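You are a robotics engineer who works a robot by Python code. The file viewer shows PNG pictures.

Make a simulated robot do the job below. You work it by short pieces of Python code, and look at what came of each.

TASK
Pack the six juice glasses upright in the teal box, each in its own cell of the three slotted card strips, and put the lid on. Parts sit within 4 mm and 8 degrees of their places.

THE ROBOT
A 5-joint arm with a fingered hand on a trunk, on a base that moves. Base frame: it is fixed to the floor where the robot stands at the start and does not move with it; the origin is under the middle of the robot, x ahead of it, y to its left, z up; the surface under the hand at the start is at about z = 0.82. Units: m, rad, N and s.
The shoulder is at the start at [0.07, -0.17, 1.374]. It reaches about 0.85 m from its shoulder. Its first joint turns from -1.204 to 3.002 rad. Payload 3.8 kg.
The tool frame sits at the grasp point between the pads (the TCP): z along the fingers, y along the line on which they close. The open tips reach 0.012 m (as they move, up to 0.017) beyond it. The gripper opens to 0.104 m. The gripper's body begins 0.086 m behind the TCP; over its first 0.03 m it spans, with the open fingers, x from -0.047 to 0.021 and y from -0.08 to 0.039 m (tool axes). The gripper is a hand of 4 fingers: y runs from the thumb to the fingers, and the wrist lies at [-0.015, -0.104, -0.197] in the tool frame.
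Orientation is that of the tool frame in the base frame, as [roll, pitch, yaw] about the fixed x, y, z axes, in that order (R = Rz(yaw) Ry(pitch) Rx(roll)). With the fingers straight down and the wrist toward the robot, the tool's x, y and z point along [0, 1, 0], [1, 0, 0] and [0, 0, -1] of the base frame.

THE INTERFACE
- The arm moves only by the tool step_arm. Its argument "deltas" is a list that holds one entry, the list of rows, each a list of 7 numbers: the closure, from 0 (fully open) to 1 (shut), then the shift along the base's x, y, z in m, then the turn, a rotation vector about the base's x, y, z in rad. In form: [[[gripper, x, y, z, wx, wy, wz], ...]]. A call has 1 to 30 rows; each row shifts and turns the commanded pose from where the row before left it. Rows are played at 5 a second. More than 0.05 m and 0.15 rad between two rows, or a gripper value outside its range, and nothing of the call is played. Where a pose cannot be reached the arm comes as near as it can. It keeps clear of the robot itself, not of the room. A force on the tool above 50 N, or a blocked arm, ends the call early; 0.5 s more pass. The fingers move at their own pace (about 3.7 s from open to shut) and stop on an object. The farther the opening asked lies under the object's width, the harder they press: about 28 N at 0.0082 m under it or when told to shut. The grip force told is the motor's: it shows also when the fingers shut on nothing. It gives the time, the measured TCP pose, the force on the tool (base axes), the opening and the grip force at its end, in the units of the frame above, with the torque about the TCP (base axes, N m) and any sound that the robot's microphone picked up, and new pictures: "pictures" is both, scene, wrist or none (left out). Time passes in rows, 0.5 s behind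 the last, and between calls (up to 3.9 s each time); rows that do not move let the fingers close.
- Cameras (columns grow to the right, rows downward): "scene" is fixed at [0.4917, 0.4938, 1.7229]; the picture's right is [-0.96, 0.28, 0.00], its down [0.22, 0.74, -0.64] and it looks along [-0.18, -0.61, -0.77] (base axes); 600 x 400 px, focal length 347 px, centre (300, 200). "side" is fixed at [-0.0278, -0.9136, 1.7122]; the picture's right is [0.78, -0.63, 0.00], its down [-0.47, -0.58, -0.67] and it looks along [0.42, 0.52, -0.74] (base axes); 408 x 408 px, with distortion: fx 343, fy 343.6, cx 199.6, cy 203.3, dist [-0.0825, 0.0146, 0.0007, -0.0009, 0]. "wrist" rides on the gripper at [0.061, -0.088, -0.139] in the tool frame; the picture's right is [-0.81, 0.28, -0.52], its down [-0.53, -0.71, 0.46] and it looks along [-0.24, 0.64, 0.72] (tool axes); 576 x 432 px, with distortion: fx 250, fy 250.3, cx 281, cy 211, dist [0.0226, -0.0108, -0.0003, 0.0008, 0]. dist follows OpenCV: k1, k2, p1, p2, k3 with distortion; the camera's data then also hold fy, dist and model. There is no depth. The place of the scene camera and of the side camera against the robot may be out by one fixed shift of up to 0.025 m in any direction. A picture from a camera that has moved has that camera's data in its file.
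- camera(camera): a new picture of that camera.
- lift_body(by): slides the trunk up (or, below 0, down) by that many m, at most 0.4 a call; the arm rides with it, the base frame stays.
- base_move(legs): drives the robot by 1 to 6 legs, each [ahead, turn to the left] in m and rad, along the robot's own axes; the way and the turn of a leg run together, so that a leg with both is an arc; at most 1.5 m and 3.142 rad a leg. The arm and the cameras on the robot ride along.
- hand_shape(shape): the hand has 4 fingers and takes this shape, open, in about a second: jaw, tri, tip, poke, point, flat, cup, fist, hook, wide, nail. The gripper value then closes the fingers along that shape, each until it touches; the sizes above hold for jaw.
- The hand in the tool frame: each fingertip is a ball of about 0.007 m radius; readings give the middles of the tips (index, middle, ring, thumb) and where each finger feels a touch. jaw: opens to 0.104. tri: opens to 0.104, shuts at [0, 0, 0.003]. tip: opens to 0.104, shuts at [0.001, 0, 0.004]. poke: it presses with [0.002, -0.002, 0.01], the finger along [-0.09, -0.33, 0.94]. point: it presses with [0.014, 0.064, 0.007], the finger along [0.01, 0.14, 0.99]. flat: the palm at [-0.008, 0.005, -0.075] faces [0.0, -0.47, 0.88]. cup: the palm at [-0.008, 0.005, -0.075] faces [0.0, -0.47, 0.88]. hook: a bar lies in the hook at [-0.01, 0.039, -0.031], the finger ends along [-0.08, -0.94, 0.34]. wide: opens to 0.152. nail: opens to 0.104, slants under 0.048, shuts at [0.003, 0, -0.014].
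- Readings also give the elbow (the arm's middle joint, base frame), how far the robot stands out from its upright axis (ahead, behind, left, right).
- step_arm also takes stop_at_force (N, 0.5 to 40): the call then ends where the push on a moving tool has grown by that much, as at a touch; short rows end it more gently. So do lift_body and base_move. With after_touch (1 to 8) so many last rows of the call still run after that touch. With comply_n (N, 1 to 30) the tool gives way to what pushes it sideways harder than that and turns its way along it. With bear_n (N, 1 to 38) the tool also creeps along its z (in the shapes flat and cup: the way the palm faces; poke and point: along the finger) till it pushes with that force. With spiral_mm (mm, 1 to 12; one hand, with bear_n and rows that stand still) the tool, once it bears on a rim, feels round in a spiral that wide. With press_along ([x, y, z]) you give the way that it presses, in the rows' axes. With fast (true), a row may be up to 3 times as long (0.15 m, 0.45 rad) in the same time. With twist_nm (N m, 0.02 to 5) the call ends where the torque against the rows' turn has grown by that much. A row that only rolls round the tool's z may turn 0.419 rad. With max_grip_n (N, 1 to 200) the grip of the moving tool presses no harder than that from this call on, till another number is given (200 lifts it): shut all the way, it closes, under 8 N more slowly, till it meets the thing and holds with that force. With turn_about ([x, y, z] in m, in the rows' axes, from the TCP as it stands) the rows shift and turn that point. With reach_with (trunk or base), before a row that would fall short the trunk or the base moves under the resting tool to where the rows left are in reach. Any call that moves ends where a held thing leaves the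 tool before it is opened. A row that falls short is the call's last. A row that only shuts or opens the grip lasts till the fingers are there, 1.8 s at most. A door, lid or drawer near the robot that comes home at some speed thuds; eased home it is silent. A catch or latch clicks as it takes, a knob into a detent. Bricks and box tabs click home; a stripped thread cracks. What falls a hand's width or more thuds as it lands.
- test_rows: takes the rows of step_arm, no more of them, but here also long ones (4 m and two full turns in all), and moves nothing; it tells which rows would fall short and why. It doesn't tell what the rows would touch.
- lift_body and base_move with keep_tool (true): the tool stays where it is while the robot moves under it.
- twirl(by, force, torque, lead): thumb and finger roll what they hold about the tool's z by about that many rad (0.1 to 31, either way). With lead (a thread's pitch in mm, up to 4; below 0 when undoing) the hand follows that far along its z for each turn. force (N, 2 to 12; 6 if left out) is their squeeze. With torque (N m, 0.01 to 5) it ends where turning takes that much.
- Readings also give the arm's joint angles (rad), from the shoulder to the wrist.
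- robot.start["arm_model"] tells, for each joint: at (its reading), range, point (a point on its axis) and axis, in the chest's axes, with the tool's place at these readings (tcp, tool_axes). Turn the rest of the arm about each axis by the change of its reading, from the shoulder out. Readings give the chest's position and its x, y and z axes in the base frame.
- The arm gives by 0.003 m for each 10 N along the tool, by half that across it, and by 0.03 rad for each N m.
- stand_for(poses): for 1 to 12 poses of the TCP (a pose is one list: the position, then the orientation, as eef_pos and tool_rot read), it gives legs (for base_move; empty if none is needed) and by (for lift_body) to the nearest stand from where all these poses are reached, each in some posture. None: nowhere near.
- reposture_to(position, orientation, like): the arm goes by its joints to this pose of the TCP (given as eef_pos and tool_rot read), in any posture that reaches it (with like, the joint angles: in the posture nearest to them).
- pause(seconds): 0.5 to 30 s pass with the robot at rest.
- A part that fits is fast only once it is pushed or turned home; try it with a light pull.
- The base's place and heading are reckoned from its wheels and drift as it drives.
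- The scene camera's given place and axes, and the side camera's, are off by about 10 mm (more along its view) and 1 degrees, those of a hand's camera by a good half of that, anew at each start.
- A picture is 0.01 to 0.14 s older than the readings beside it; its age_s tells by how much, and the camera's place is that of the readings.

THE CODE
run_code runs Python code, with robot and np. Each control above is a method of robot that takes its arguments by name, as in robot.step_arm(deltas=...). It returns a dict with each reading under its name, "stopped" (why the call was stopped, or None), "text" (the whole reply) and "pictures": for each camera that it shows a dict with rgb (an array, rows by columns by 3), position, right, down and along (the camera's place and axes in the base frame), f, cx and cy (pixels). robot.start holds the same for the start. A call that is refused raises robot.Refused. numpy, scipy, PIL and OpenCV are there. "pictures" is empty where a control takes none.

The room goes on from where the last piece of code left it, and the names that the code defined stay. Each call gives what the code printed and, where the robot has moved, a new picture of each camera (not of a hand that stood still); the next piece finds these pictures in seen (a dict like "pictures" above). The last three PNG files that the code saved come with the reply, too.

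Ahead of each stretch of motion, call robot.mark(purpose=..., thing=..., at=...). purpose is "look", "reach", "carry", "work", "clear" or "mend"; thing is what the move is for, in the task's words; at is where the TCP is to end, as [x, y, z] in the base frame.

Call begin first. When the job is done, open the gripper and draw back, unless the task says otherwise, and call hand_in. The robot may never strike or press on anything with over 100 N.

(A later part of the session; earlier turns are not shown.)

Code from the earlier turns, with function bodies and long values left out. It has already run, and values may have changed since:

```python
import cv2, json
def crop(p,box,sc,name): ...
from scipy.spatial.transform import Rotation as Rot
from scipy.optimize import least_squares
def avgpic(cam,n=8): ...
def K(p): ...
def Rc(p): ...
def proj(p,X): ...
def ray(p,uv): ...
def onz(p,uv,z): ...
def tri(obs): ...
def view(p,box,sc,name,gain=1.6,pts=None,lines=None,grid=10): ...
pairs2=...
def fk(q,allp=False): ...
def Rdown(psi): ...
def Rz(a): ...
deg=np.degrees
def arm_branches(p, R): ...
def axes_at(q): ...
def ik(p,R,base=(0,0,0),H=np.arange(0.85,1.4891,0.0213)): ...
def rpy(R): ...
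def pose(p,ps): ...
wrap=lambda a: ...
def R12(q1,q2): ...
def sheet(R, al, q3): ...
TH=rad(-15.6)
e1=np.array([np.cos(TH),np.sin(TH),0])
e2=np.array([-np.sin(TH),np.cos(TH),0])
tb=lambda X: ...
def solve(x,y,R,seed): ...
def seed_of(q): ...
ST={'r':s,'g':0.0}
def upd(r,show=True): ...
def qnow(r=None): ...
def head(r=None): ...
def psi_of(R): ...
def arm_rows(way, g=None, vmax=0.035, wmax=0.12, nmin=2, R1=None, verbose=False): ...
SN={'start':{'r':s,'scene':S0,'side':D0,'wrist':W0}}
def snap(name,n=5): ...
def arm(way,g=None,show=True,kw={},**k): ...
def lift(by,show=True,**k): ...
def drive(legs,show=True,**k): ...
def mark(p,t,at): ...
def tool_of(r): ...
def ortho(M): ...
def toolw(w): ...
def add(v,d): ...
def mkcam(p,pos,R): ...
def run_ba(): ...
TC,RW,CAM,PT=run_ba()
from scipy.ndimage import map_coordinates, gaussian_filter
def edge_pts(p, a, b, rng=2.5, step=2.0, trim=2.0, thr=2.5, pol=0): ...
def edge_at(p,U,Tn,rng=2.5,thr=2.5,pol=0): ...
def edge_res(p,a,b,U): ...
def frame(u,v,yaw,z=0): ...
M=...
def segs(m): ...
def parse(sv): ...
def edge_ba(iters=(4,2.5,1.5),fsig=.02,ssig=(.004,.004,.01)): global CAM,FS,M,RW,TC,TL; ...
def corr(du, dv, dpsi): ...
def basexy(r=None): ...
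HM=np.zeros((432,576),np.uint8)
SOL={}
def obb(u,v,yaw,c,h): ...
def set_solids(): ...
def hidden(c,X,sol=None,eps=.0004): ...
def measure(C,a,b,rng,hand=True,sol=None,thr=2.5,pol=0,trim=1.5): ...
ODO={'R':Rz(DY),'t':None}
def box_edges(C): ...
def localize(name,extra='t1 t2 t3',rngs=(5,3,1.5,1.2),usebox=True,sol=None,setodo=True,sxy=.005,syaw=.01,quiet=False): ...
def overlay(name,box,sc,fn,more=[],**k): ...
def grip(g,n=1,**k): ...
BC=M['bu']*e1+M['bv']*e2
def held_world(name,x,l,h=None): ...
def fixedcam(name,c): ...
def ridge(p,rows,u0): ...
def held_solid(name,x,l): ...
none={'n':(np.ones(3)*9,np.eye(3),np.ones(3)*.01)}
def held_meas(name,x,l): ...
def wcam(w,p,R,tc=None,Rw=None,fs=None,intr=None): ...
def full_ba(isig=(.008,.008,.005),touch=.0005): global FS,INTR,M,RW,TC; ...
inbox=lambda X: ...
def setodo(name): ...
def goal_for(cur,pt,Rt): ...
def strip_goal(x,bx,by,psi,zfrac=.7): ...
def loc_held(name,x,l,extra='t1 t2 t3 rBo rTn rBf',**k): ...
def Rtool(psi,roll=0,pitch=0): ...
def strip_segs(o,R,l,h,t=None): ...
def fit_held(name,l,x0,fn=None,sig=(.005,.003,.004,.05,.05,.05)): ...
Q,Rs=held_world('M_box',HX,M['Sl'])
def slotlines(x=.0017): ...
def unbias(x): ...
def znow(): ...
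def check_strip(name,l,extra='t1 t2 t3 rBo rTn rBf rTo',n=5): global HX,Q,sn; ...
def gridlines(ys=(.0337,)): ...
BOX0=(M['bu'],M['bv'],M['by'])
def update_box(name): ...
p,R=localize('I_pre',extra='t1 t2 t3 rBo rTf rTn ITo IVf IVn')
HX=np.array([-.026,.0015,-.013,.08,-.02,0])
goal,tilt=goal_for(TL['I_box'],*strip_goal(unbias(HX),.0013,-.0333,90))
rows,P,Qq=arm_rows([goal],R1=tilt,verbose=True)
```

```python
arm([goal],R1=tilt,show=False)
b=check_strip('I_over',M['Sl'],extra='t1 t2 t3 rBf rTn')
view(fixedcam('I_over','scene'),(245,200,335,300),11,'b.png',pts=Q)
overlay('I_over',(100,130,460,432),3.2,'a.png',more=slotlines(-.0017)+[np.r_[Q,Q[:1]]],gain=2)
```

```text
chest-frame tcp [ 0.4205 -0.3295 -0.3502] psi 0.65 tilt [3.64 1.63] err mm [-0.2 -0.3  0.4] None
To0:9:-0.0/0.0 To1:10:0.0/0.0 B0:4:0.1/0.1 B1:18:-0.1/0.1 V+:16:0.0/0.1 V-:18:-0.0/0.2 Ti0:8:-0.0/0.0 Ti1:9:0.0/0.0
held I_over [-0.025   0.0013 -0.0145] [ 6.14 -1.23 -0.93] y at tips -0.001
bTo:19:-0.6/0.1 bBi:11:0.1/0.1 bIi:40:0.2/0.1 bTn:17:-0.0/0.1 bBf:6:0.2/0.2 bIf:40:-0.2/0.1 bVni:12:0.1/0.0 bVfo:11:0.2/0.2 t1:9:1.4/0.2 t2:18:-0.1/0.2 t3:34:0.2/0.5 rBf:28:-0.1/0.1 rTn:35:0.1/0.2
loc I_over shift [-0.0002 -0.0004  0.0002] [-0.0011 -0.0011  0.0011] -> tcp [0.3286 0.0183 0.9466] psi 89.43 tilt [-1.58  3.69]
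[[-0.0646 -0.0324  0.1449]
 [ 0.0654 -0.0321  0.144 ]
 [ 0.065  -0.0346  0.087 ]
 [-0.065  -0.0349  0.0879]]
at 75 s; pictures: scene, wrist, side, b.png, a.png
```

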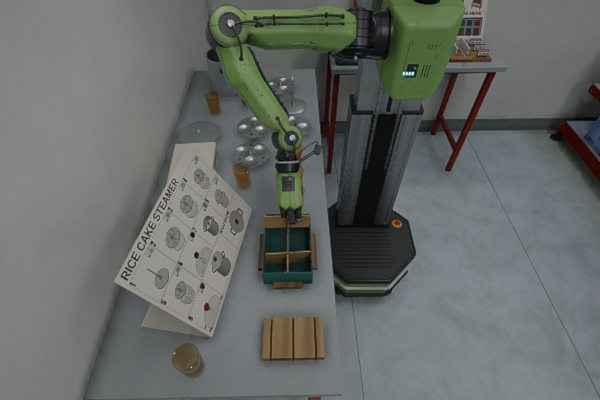

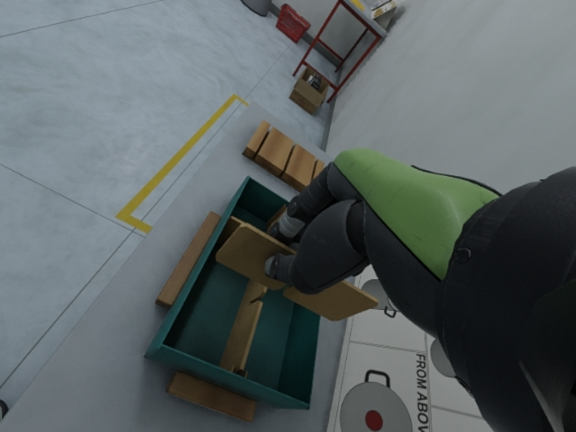

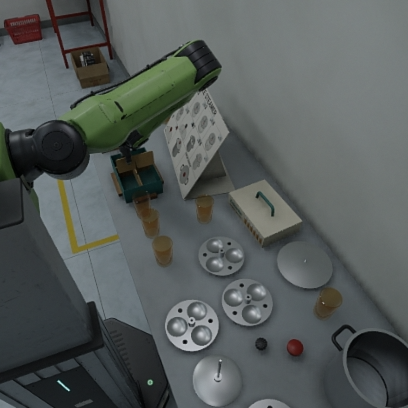

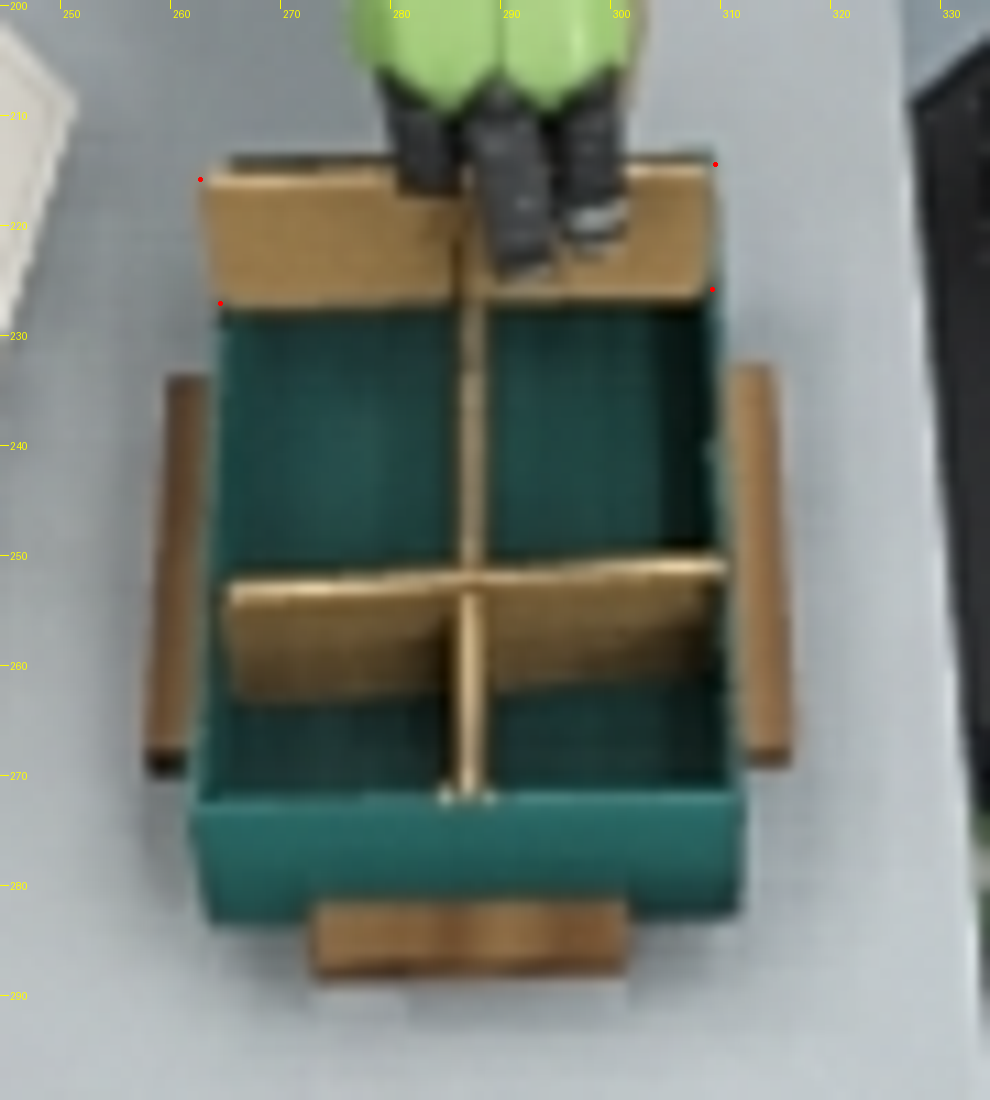

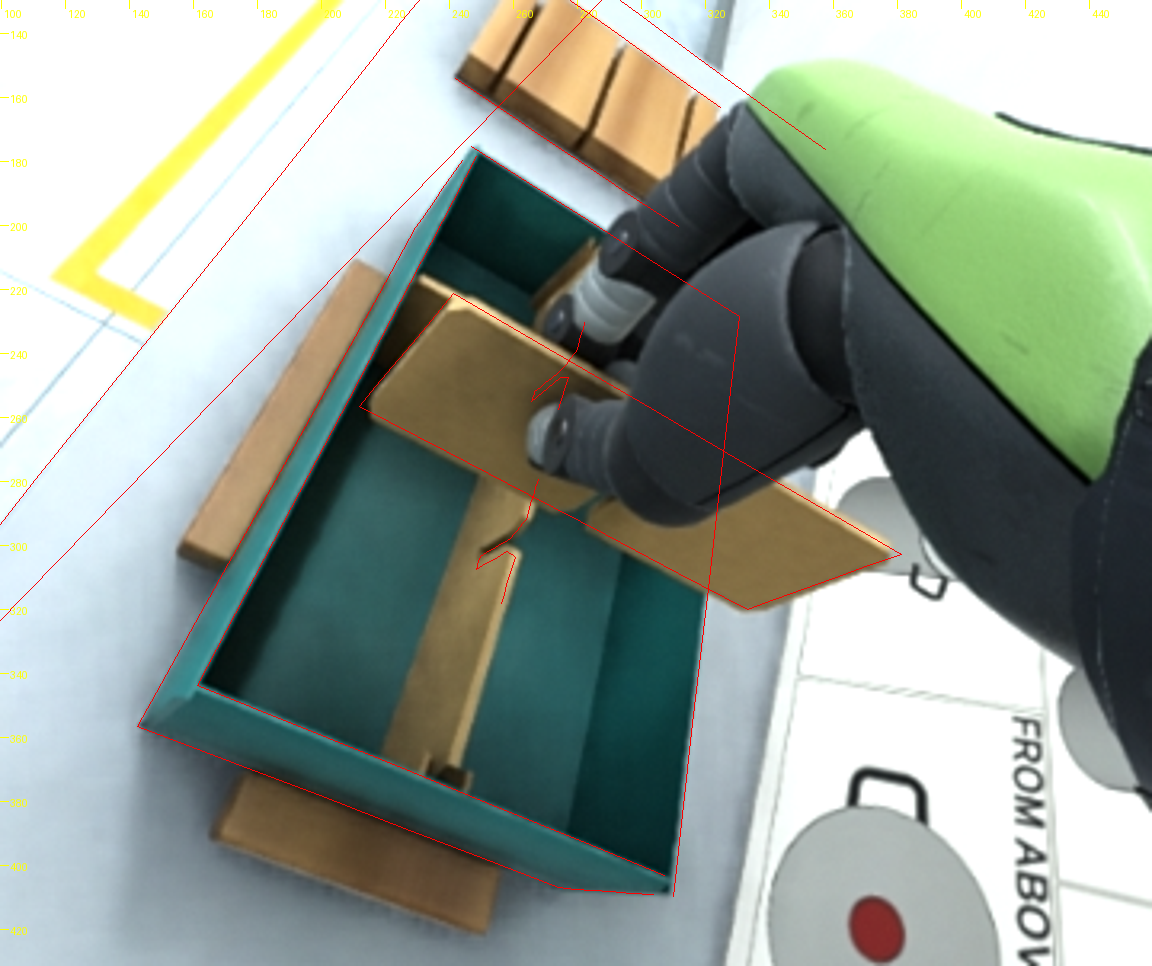

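```python
lift(-.088,stop_at_force=6); sn=snap('I_home',4)
view(sn['wrist'],(100,130,460,432),3.2,'a.png',gain=2)
view(fixedcam('I_home','scene'),(245,200,335,300),11,'b.png',lines=gridlines((.0337,-.0337)))
```

```text
{'stopped': 'the force on the tool changed by as much as was asked; the commanded pose is now the measured one', 'clock': 80.3, 'eef_pos': [0.3243, -0.0675, 0.8642], 'tool_rot': [3.079, -0.028, 2.862], 'force': [-0.7, 0.3, 2.3], 'wrist_torque': [-0.01, 0.02, 0.0], 'opening': 0.0003, 'finger_force': 14.7, 'fingertips': [[0.0093, 0.003, 0.0035], [-0.0087, 0.0041, 0.0032], [-0.0244, -0.0047, -0.0664], [-0.0001, -0.0091, 0.0023]], 'touch': [[0.0088, -0.0006, 0.0035], [-0.0074, -0.0008, 0.0015], None, [-0.0008, -0.0035, 0.003]], 'joint angles': [-0.852, 1.946, 0.0, 2.211, 0.0, -0.613, 1.962], 'robot x, y, heading': [-0.1096, -0.3777, 1.285], 'chest position': [-0.1085, -0.3774, 1.2139]}
at 80 s; pictures: scene, wrist, side, a.png, b.png
```

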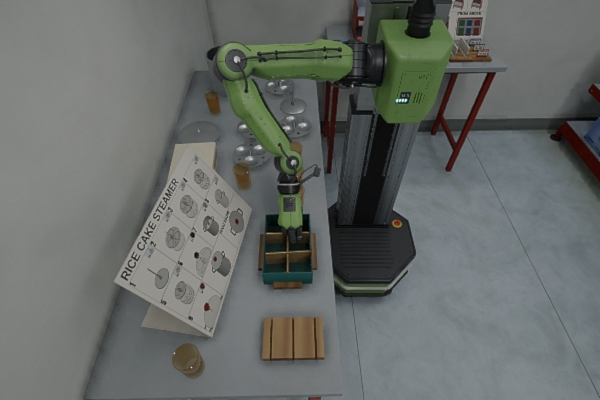

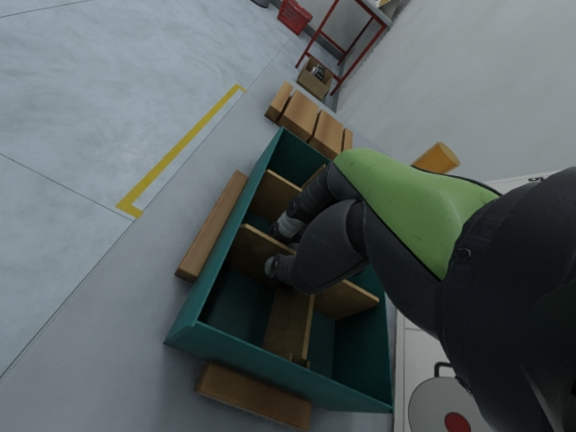

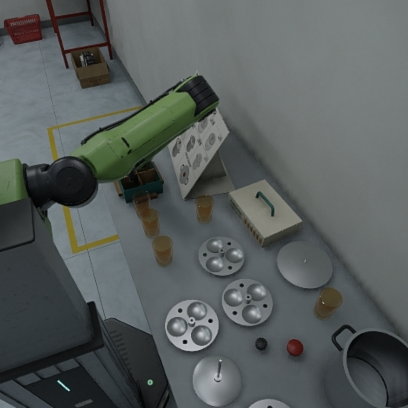

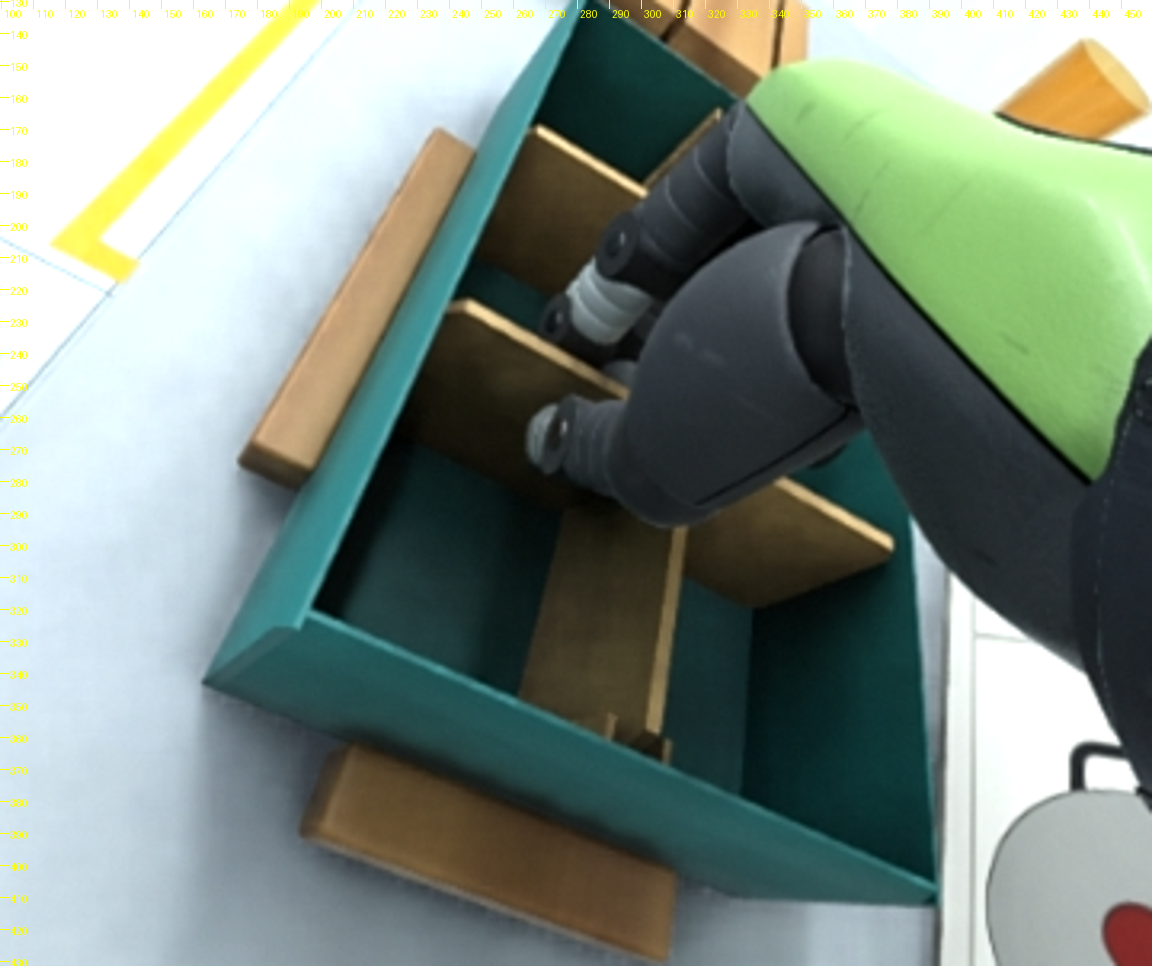

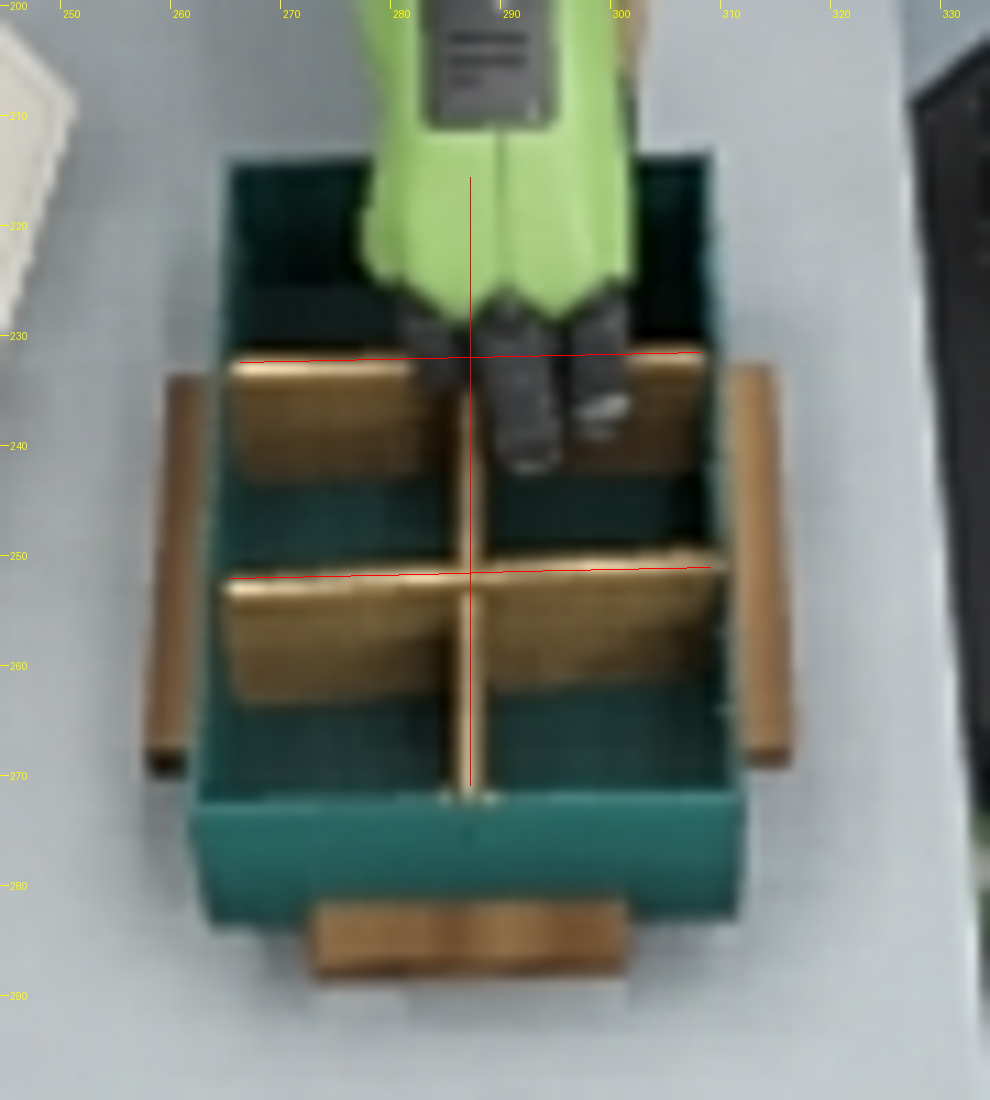

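```python
GL={k:tb(tri([(CAM['scene'],pairs2['g%s_top'%k][0]),(CAM['side'],pairs2['g%s_top'%k][1])])[0]) for k in 'ABCDEF'}; print(GL)
def circ(c,r,R=np.eye(3),a=None):
    a=np.linspace(0,2*np.pi,49) if a is None else a; return np.array(c)+r*np.c_[np.cos(a),np.sin(a),0*a]@R.T
def glass_outline(cpos,top,ax,rt,rb,H):
    # silhouette points and tangents (counter-clockwise seen from above); ax points from rim to foot
    v=cpos-top; h=-v@ax; u=v+ax*h; D=np.linalg.norm(u); u=u/D; w=np.cross(-ax,u); R=np.c_[u,w,-ax]
    rc=rt+(rt-rb)/H*h; out=[]; a0=np.arccos(rc/D) if D>rc else 0.
    a=np.linspace(a0+.1,2*np.pi-a0-.1,40); out.append((circ(top,rt,R,a),circ(top,rt,R,a+1e-3)))
    if a0>.25:
        a=np.linspace(-a0+.1,a0-.1,14); out.append((circ(top+ax*H,rb,R,a),circ(top+ax*H,rb,R,a+1e-3)))
        for sg in(1,-1):
            A=circ(top,rt,R,np.array([sg*a0]))[0]; B=circ(top+ax*H,rb,R,np.array([sg*a0]))[0]; t=np.linspace(.08,.92,12)[:,None]; X=A+(B-A)*t; out.append((X,X-sg*(B-A)*1e-3))
    return np.concatenate([o[0] for o in out]),np.concatenate([o[1] for o in out])
def chroma(C):
    a=C['f32']; ch=np.clip((a[...,0]-a[...,2])/(a.sum(2)+30)*1500+40,0,110); return {**C,'sm':gaussian_filter(np.dstack([ch]*3),(.6,.6,0))}
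def fit_glass(cams,G,x0,sig,rngs=(8,4,2,1.5),sol=None,mask=None,quiet=False):
    x=np.array(x0,float); CH=[chroma(C) for C in cams]; mask=HM if mask is None else mask
    for it,rng in enumerate(rngs):
        ED=[]
        for C,Ch in zip(cams,CH):
            X,X2=glass_outline(C['position'],*G(x)); U=proj(C,X); Tn=proj(C,X2)-U; h,w=C['rgb'].shape[:2]
            ok=(U[:,0]>4)&(U[:,0]<w-5)&(U[:,1]>4)&(U[:,1]<h-5)&~hidden(C['position'],X,sol)
            if w==576: ok[ok]=mask[U[ok,1].astype(int),U[ok,0].astype(int)]==0
            if ok.sum()==0: continue
            Um,i=edge_at(Ch if rng>2.5 else C,U[ok],Tn[ok],rng if w==576 else min(rng,2),3,-1 if rng>2.5 else 0); i=np.where(ok)[0][i]
            N=np.c_[-Tn[i,1],Tn[i,0]]; N/=np.linalg.norm(N,axis=1)[:,None]; ED.append((C,i,Um,N,len(X)))
        def f(y):
            r=[(y-x0)/sig]
            for C,i,Um,N,n in ED:
                X=glass_outline(C['position'],*G(y))[0]
                r.append(((proj(C,X[i])-Um)*N).sum(1)/(.5*max(1,rng/2)) if len(X)==n and len(i) else np.zeros(len(i)))
            return np.concatenate(r)
        res=least_squares(f,x,loss='cauchy' if it else 'soft_l1',x_scale=.002); x=res.x
    e=res.fun[len(x):]*.5
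    if not quiet: print('glass fit',x,'n',len(e),'inl',(np.abs(e)<.7).mean().round(2),'mad',np.median(np.abs(e)).round(2))
    return x
DN=np.array([0,0,-1.])
G5=lambda x:(x[0]*e1+x[1]*e2+[0,0,M['z0']+x[4]],DN,x[2],x[3],x[4])
xa=fit_glass([CAM[k] for k in('L_box','L_over','L_in','L_out','M_box','I_box')],G5,[*GL['A'][:2],.026,.021,.086],[.01,.01,.005,.005,.01],rngs=(10,8,4,2,1.5))
xd=fit_glass([CAM[k] for k in('start','up0','arm0')],G5,[*GL['D'][:2],*xa[2:]],[.01,.01,.005,.005,.01])
gl_lines=lambda g:[circ(g[0],g[2]),circ(g[0]+g[1]*g[4],g[3])]
view(CAM['L_in'],(0,30,160,210),5,'a.png',lines=gl_lines(G5(xa)),grid=20)
view(CAM['I_box'],(30,220,190,370),6,'b.png',lines=gl_lines(G5(xa)),grid=20)
view(CAM['start'],(130,285,240,390),8,'c.png',lines=gl_lines(G5(xd)),grid=20)
```

```text
{'A': array([ 0.3308, -0.1256,  0.9048]), 'B': array([ 0.331 , -0.2136,  0.9071]), 'C': array([ 0.3315, -0.3286,  0.9073]), 'D': array([ 0.5095, -0.2233,  0.908 ]), 'E': array([ 0.6728, -0.66  ,  0.9066]), 'F': array([0.5798, 0.369 , 0.9025])}
glass fit [ 0.3278 -0.1243  0.0293  0.0238  0.0898] n 398 inl 0.67 mad 0.41
glass fit [ 0.5098 -0.2249  0.0292  0.024   0.0927] n 214 inl 1.0 mad 0.14
at 80 s; pictures: a.png, b.png, c.png
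```

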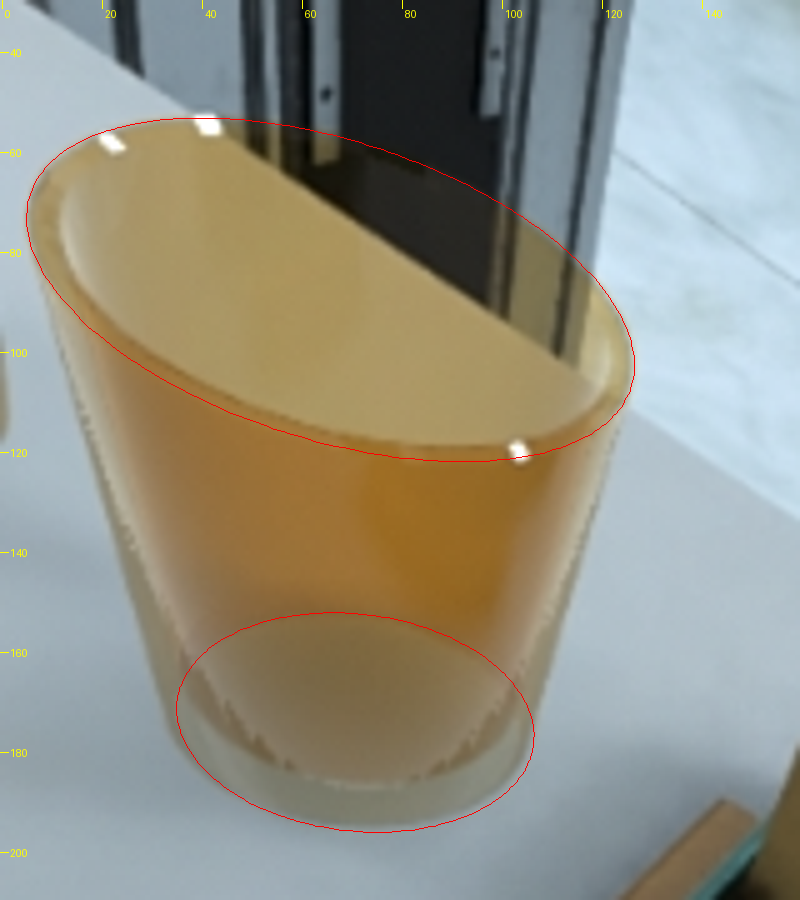

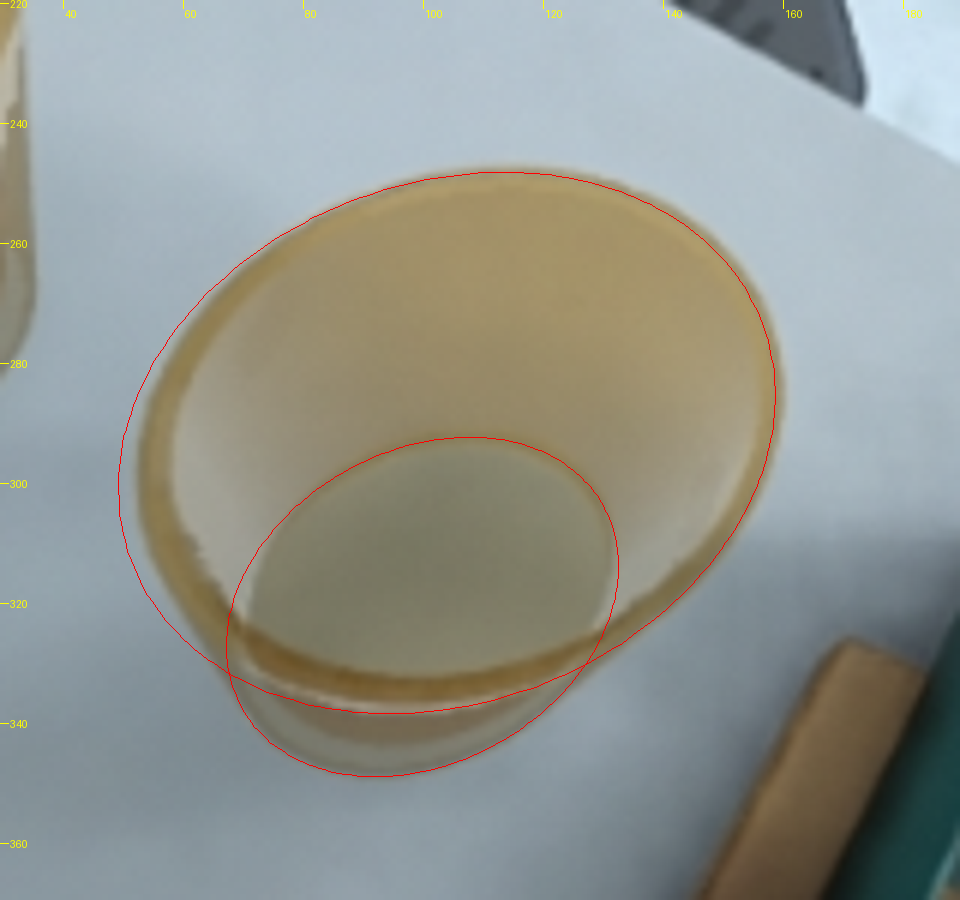

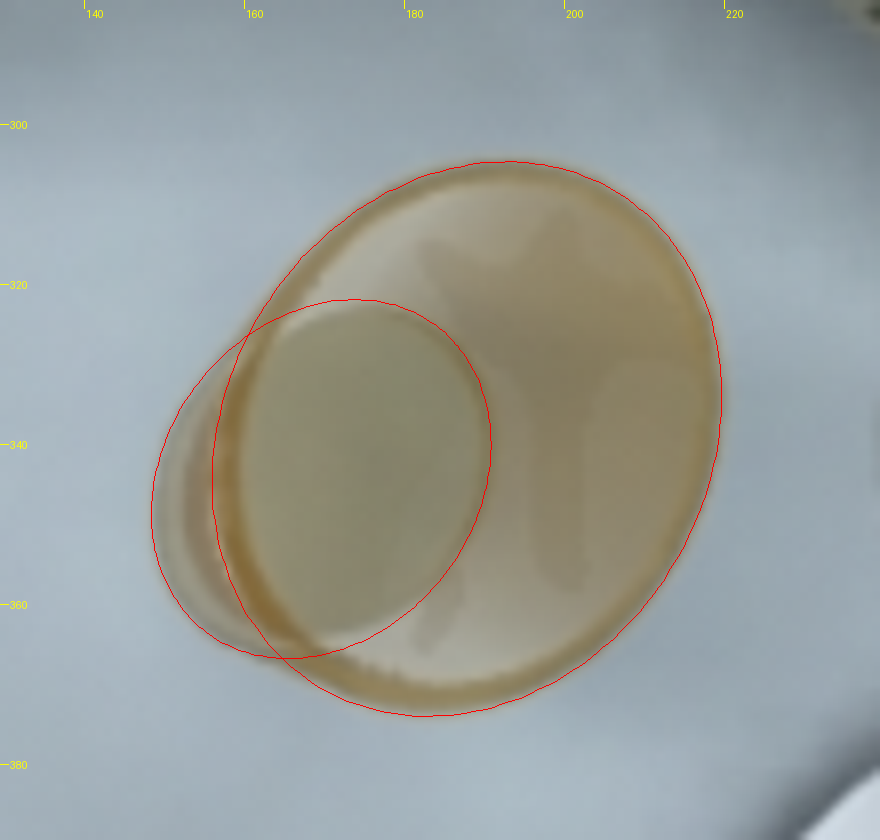

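```python
RT,RB,GH=.029,.0238,.0905
GL['A'][:2]=xa[:2]; GL['D'][:2]=xd[:2]
G2=lambda x:(x[0]*e1+x[1]*e2+[0,0,M['z0']+GH+x[2]],DN,RT,RB,GH)
def gpos(k,z=0): return GL[k][0]*e1+GL[k][1]*e2+np.array([0,0,z])
def cur():
    pe,Re=tool_of(ST['r']); return ODO['R']@pe+ODO['t'],ODO['R']@Re
GOFF=np.array([0,.0015,0]); ZG=.897; GOPEN=.24
SOL['Ib']=obb(M['bu'],M['bv'],M['by'],(0,-.0337,.031),(M['Sl'],M['st'],.029))
def gsol(skip=''): return {**SOL,**{'g'+k:(gpos(k,M['z0']+.047),Rz(TH),np.array([.028,.028,.049])) for k in GL if k not in skip}}
def plan_to(p,Rt,now=None,via=[],g=None):
    now=now or cur(); goal,tilt=goal_for(now,p,Rt); way=[goal_for(now,*v)[0] for v in via]+[goal]
    rows,P,Qq=arm_rows(way,R1=tilt,g=g,verbose=True); return way,tilt,P[2]-fk(qnow())[0][2]+now[0][2],rows
mark('clear','second short slotted card strip',BC-.034*e2-.026*e1+[0,0,1.0])
grip(.70); lift(.135,show=False)
mark('reach','juice glass 1',gpos('A',ZG))
drive([(-.078,0)],show=False); sn=snap('A_hi',5)
now=localize('A_hi',extra='t1 t2 t3 rBf rTn',sol=gsol())
Rt=Rtool(135); way,tilt,zend,rows=plan_to(gpos('A')-Rt@GOFF,Rt,now,g=GOPEN); print(way,zend)
assert zend>.928
arm(way,R1=tilt,g=GOPEN,show=False); sn=snap('A_pre',5)
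now=localize('A_pre',extra='t1 t2 t3 rBf rTn',sol=gsol())
def find_glass(name,k,fn=None,rngs=(12,8,4,2,1.5)):
    x=fit_glass([CAM[name]],G2,[*GL[k][:2],0],[.01,.01,.002],rngs=rngs,mask=HM2); GL[k][:2]=x[:2]; p,R=TL[name]
    d=R.T@(G2(x)[0]-p); print('glass rim in tool',d,'table offset',tb(gpos(k)-p-R@GOFF)[:2])
    if fn: view(CAM[name],(150,150,400,400),4,fn,lines=gl_lines(G2(x)),grid=20)
    return d
HM2=np.zeros((432,576),np.uint8)
cv2.fillPoly(HM2,[np.array([(274,215),(283,190),(300,168),(345,145),(500,170),(576,150),(576,432),(470,432),(436,345),(400,322),(372,280),(325,318),(280,340),(243,338),(243,295),(280,270),(292,238)])],1)
find_glass('A_pre','A','a.png'); print(ST['r']['opening'],ST['r']['fingertips'])
overlay('A_hi',(120,130,380,380),4.2,'b.png',more=gridlines((.0337,-.0337)),gain=2)
```

```text
{'stopped': None, 'clock': 81.7, 'eef_pos': [0.3247, -0.0677, 0.8638], 'tool_rot': [3.079, -0.028, 2.862], 'force': [-0.8, -0.8, -0.6], 'mean force': [0.28, 0.06, 0.76], 'wrist_torque': [-0.01, 0.01, -0.03], 'opening': 0.0298, 'finger_force': 0.1, 'fingertips': [[0.0091, 0.0232, 0.0045], [-0.0071, 0.022, 0.0038], [-0.0252, -0.0076, -0.0559], [-0.0008, -0.0238, 0.0035]], 'joint angles': [-0.852, 1.944, 0.0, 2.21, 0.0, -0.611, 1.96], "joints allow a turn about the tool's z of": [0.175, 0.0], 'robot x, y, heading': [-0.1096, -0.3777, 1.285], 'chest position': [-0.1085, -0.3774, 1.2139]}
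bTo:3:-1.0/0.1 bBi:12:0.1/0.3 bIi:40:0.0/0.1 bTn:23:-0.1/0.1 bBf:10:0.2/0.2 bIf:30:-0.7/0.6 bVni:10:0.0/0.0 bVfo:10:0.3/0.1 t1:8:1.1/0.3 t2:24:0.0/0.2 t3:36:0.6/0.6 rBf:30:-0.1/0.1 rTn:29:0.1/0.1
loc A_hi shift [-0.0011 -0.0002 -0.0018] [ 0.0001 -0.0003 -0.0014] -> tcp [ 0.3277 -0.0589  0.9972] psi 88.72 tilt [-1.56  3.63]
rows 10 end [ 0.354  -0.3319 -0.4107] [-0.9698  1.8195  1.9695  0.0696  1.1467] z range 0.9381 0.9987 0.9381
[(np.float64(0.35402386243761935), np.float64(-0.33191356458294424), np.float64(46.59766498347506))] 0.9365129449366891
chest-frame tcp [ 0.3549 -0.3322 -0.4099] psi 46.66 tilt [0.08 0.16] err mm [ 0.9 -0.3  0.8] None
bTo:23:0.3/0.1 bBf:4:1.3/0.1 bIf:10:0.0/0.0 bVfo:14:-0.4/0.2 t3:23:0.3/0.6
loc A_pre shift [ 0.0011 -0.0046 -0.0012] [-0.0009 -0.0004  0.0078] -> tcp [ 0.3288 -0.1306  0.9373] psi 135.63 tilt [-0.12  0.11]
glass fit [ 0.3274 -0.1276  0.0009] n 52 inl 0.92 mad 0.24
glass rim in tool [-0.0011  0.003   0.0299] table offset [-0.0003  0.0019]
0.0796 [[0.0084, 0.0455, 0.0034], [-0.0083, 0.0476, 0.0041], [-0.0252, -0.0076, -0.0559], [0.0002, -0.047, 0.003]]
at 88 s; pictures: scene, wrist, side, a.png, b.png
```

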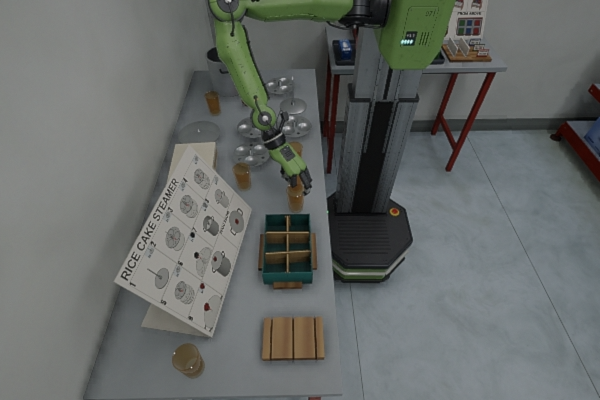

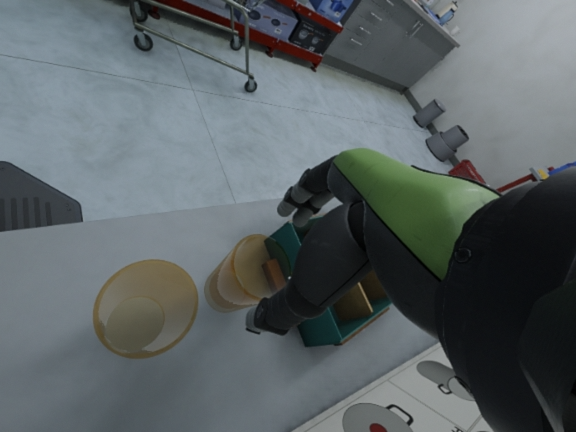

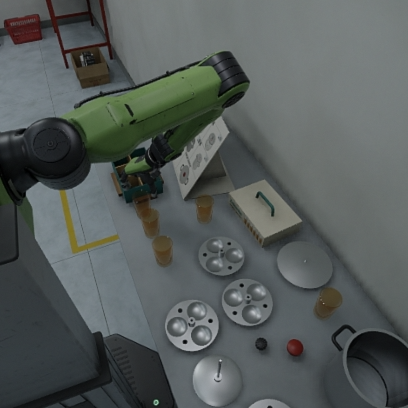

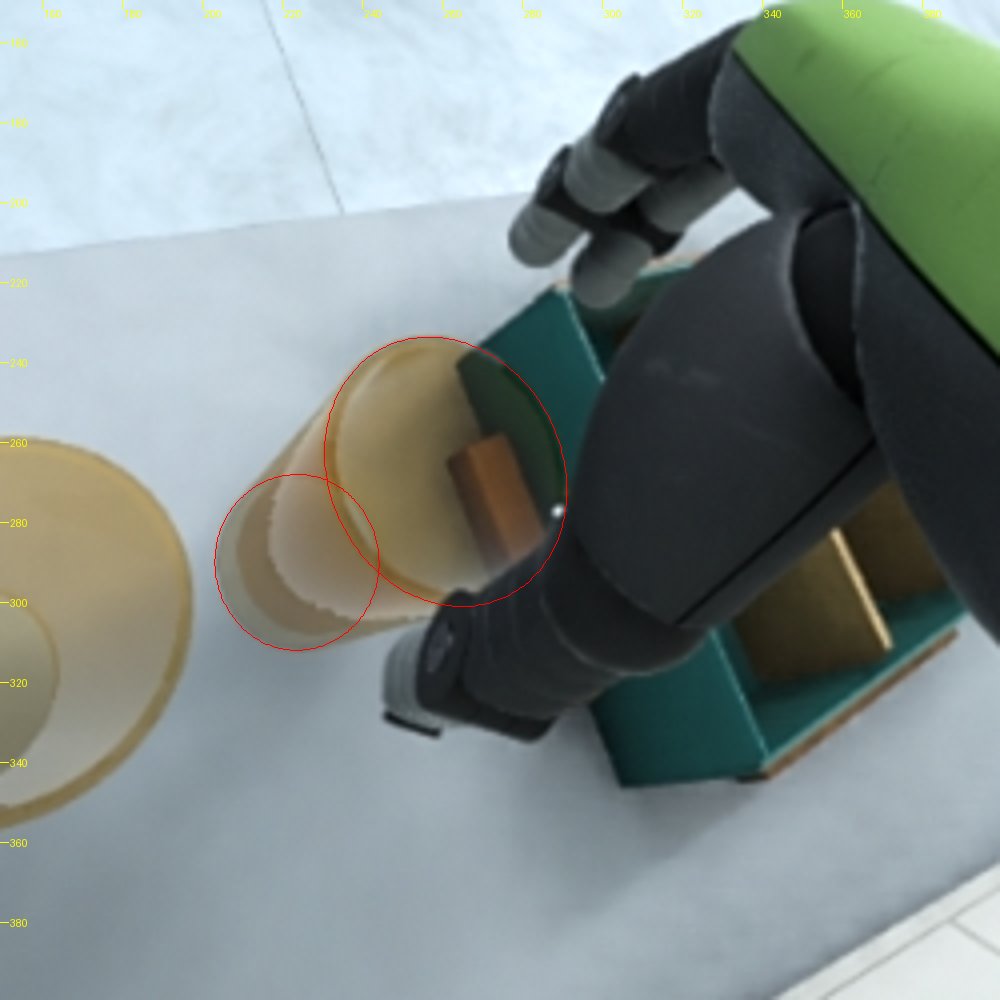

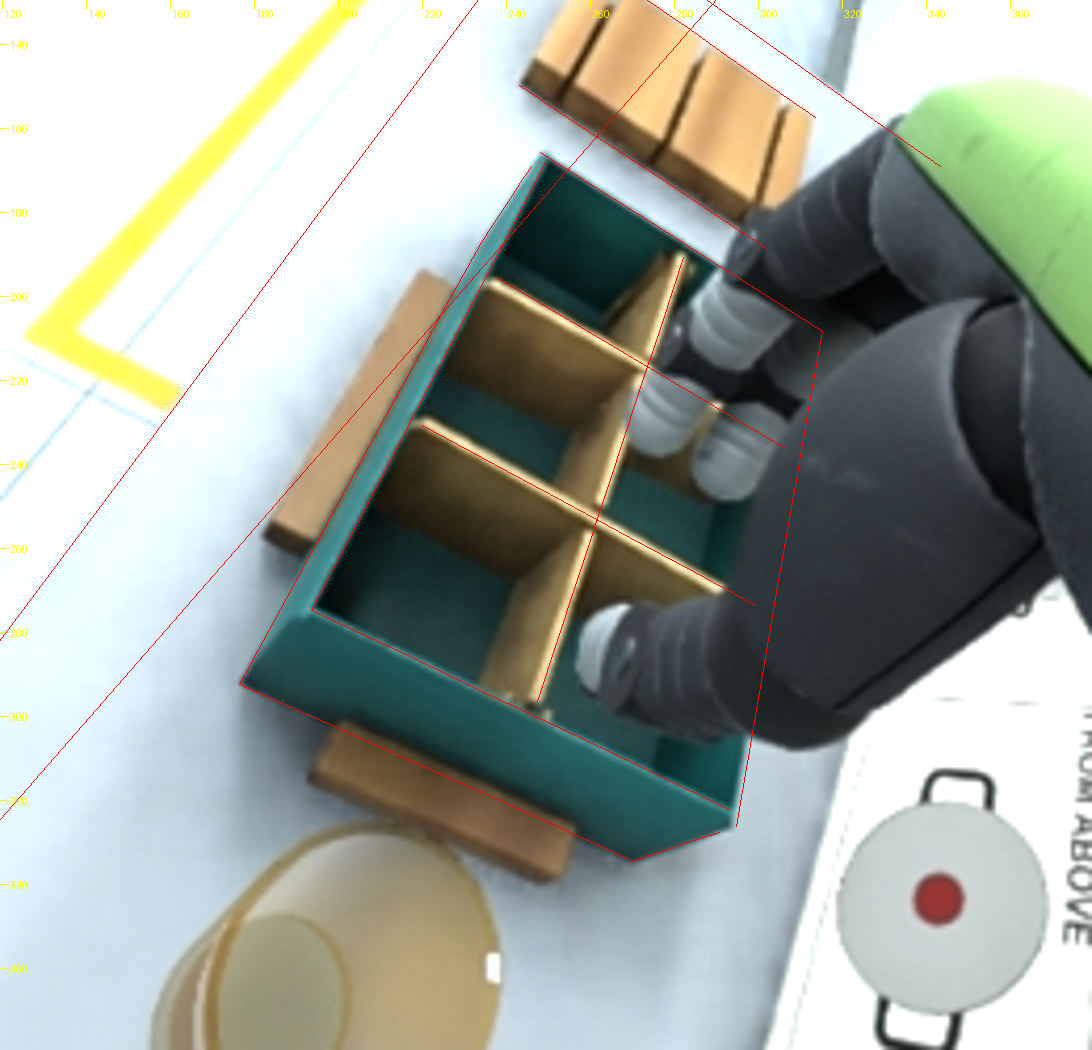

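```python
setodo('A_hi'); ODO['t']+=-.0015*e2
lift(-.040,show=False)
grip(.62,max_grip_n=12); sn=snap('A_grip',3)
assert sum(t is not None for t in ST['r']['touch'])==3
CELL={(a,b):(x,y) for a,x in(('o',.0337),('i',-.0337)) for b,y in(('f',-.067),('m',.0005),('n',.0675))}
def cellpos(c,z=0): return frame(M['bu'],M['bv'],M['by'])(*CELL[tuple(c)],z)
mark('carry','juice glass 1',cellpos('of',.9))
lift(.075); sn=snap('A_up',5)
def held_glass(name,x0=(0,.002,-.01,0,0),fn=None):
    C=wcam(SN[name]['wrist'],np.zeros(3),np.eye(3))
    x=fit_glass([C],GHD,x0,[.003,.003,.002,.04,.04],rngs=(8,4,2,1.5),sol=none,mask=HM3)
    if fn: view(C,(170,170,370,350),5.5,fn,lines=gl_lines(GHD(x)),grid=20)
    return x
GHD=lambda x:(x[:3],np.array([x[3],x[4],1])/np.sqrt(1+x[3]**2+x[4]**2),RT,RB,GH)
HM3=np.zeros((432,576),np.uint8)
cv2.fillPoly(HM3,[np.array([(270,222),(280,195),(300,168),(345,145),(500,170),(576,150),(576,432),(470,432),(436,345),(400,322),(372,280),(325,316),(280,328),(247,322),(247,288),(280,270),(292,238)])],1)
GX=held_glass('A_up',fn='a.png')
```

```text
{'stopped': None, 'clock': 90.6, 'eef_pos': [0.2879, -0.2074, 0.9004], 'tool_rot': [3.139, 0.001, -2.617], 'force': [0.7, 0.1, 0.2], 'mean force': [-0.04, 0.08, 0.06], 'wrist_torque': [0.01, 0.02, -0.01], 'opening': 0.048, 'finger_force': 12.0, 'fingertips': [[0.0099, 0.0296, 0.0048], [-0.0094, 0.0302, 0.0041], [-0.0251, -0.0057, -0.0613], [0.0005, -0.0354, 0.0032]], 'touch': [[0.0081, 0.024, 0.0041], [-0.0067, 0.025, 0.0042], None, [0.0007, -0.0297, 0.0032]], 'joint angles': [-0.969, 1.817, 0.0, 1.967, 0.0, 0.072, 1.145], "joints allow a turn about the tool's z of": [0.0, 0.0], 'robot x, y, heading': [-0.1326, -0.4548, 1.285], 'chest position': [-0.1307, -0.4526, 1.3101]}
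{'stopped': None, 'clock': 92.0, 'eef_pos': [0.2886, -0.2067, 0.9735], 'tool_rot': [3.139, -0.001, -2.617], 'force': [-0.4, 0.5, -1.0], 'wrist_torque': [0.01, 0.01, 0.0], 'opening': 0.0469, 'finger_force': 12.2, 'fingertips': [[0.0099, 0.0296, 0.0048], [-0.0094, 0.0302, 0.0041], [-0.0246, -0.0051, -0.0658], [0.0005, -0.0354, 0.0032]], 'touch': [[0.0081, 0.0251, 0.0048], [-0.0074, 0.0266, 0.0042], None, [0.0003, -0.0299, 0.0023]], 'joint angles': [-0.969, 1.817, 0.0, 1.967, 0.0, 0.073, 1.147], 'robot x, y, heading': [-0.1326, -0.4548, 1.285], 'chest position': [-0.1309, -0.4521, 1.3853]}
glass fit [-0.001  -0.0025 -0.0104 -0.0233  0.0165] n 31 inl 1.0 mad 0.1
at 92 s; pictures: scene, wrist, side, a.png
```

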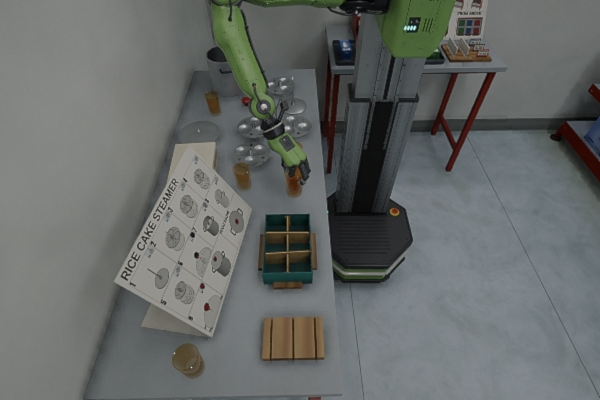

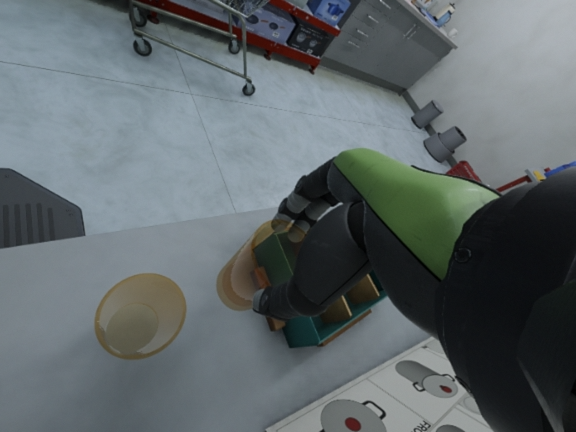

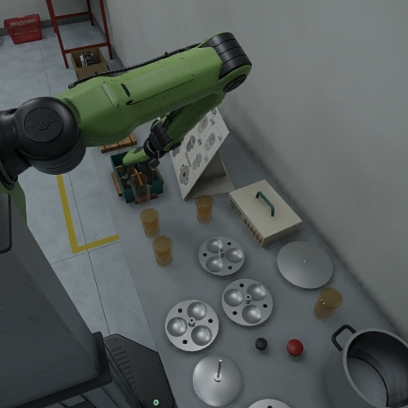

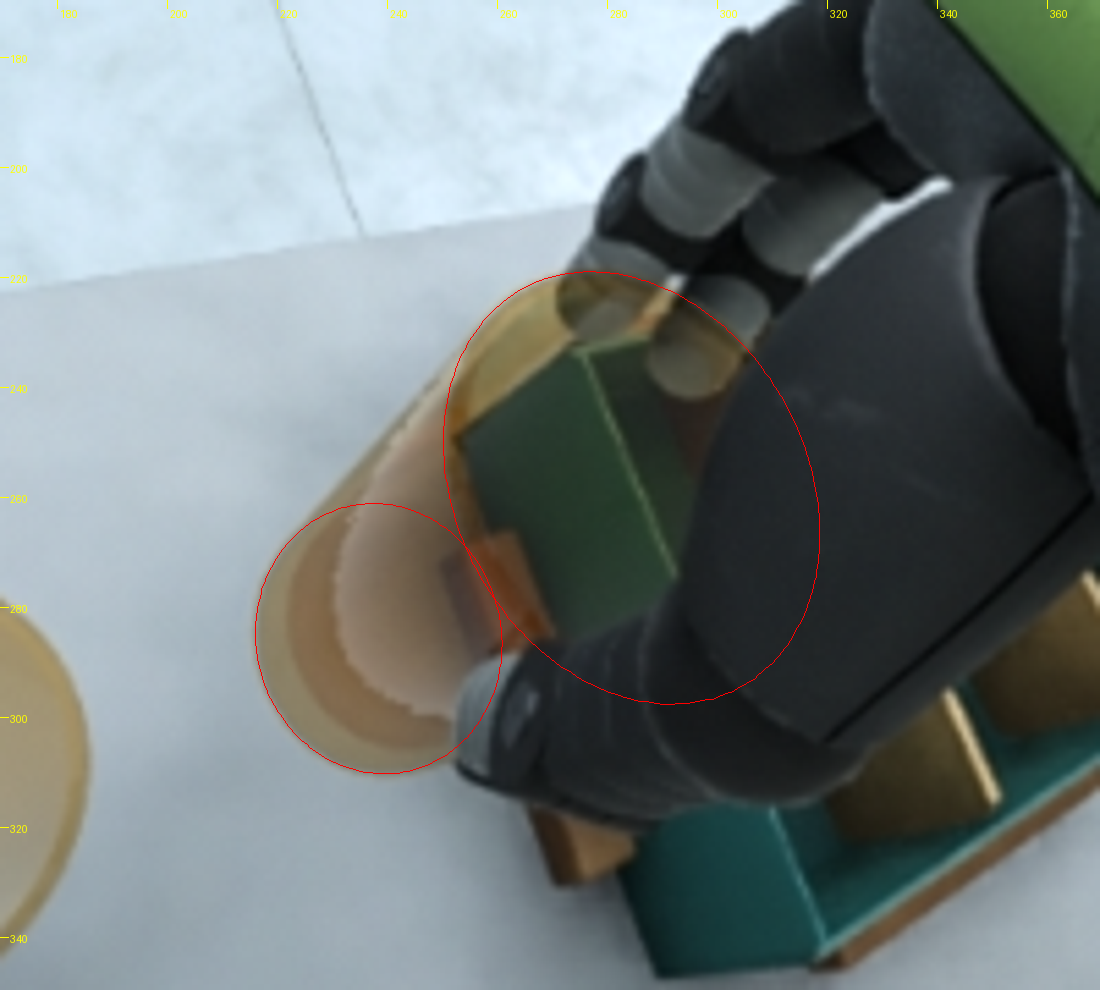

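```python
GOFF=np.array([-.0005,-.001,0])
def glass_goal(c,GX,psi=135):
    top,ax,*_=GHD(GX); Rt=Rtool(psi)@Rot.from_rotvec(.6*np.cross(ax,[0,0,1.])).as_matrix(); return cellpos(c)-Rt@(top+ax*.04),Rt
def check_glass(name,k,pics=True,n=5,rngs=(6,3,1.5,1.2)):
    global GX,sn,HM
    sn=snap(name,n); GX=held_glass(name,x0=(-.001,-.002,-.0105,0,0)); p,R=cur(); top,ax,*_=GHD(GX); hm=HM; HM=HM3
    p,R=localize(name,extra='t1 t2 t3 rBf rTn',sol={**gsol(k),'h':(p+R@(top+ax*.045),R,np.array([.029,.029,.048]))},rngs=rngs); HM=hm
    g=(p+R@top,R@ax,RT,RB,GH); b=inbox([g[0],g[0]+g[1]*GH]); print('rim, foot in box',b)
    if pics:
        overlay(name,(130,150,450,420),3.6,'a.png',more=gridlines((.0337,-.0337))+gl_lines(g),gain=1.8)
        view(fixedcam(name,'scene'),(240,180,335,295),10,'b.png',lines=gl_lines(g))
    return b
way,tilt,zend,rows=plan_to(*glass_goal('of',GX)); print(robot.test_rows(deltas=[rows])['text'][:60])
arm(way,R1=tilt,show=False,vmax=.028)
lift(.972-znow(),show=False)
b=check_glass('A_over','A')
```

```text
rows 7 end [ 0.4679 -0.3856 -0.3123] [-0.8276  2.0901  1.6418  0.4583  1.4572] z range 0.9743 1.073 1.073
every row is in reach
fingertips at the last pose, as now be
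chest-frame tcp [ 0.4685 -0.387  -0.3115] psi 46.54 tilt [-1.    0.07] err mm [ 0.6 -1.3  0.8] None
glass fit [-0.0069 -0.002  -0.0104 -0.0049 -0.0035] n 17 inl 0.53 mad 0.65
bTo:9:-0.0/0.0 bTi:32:0.5/0.1 bBf:10:-0.1/0.1 bIf:39:0.1/0.7 bVfo:6:-0.1/0.2 bVfi:9:-0.1/0.0 t3:26:0.3/0.4
loc A_over shift [0.0022 0.0023 0.0012] [-0.0001 -0.0005  0.0049] -> tcp [ 0.3874 -0.0136  0.9732] psi 135.38 tilt [-0.21 -1.  ]
rim, foot in box [[ 0.04   -0.0607  0.1675]
 [ 0.0402 -0.0622  0.077 ]]
at 96 s; pictures: scene, wrist, side, a.png, b.png
```

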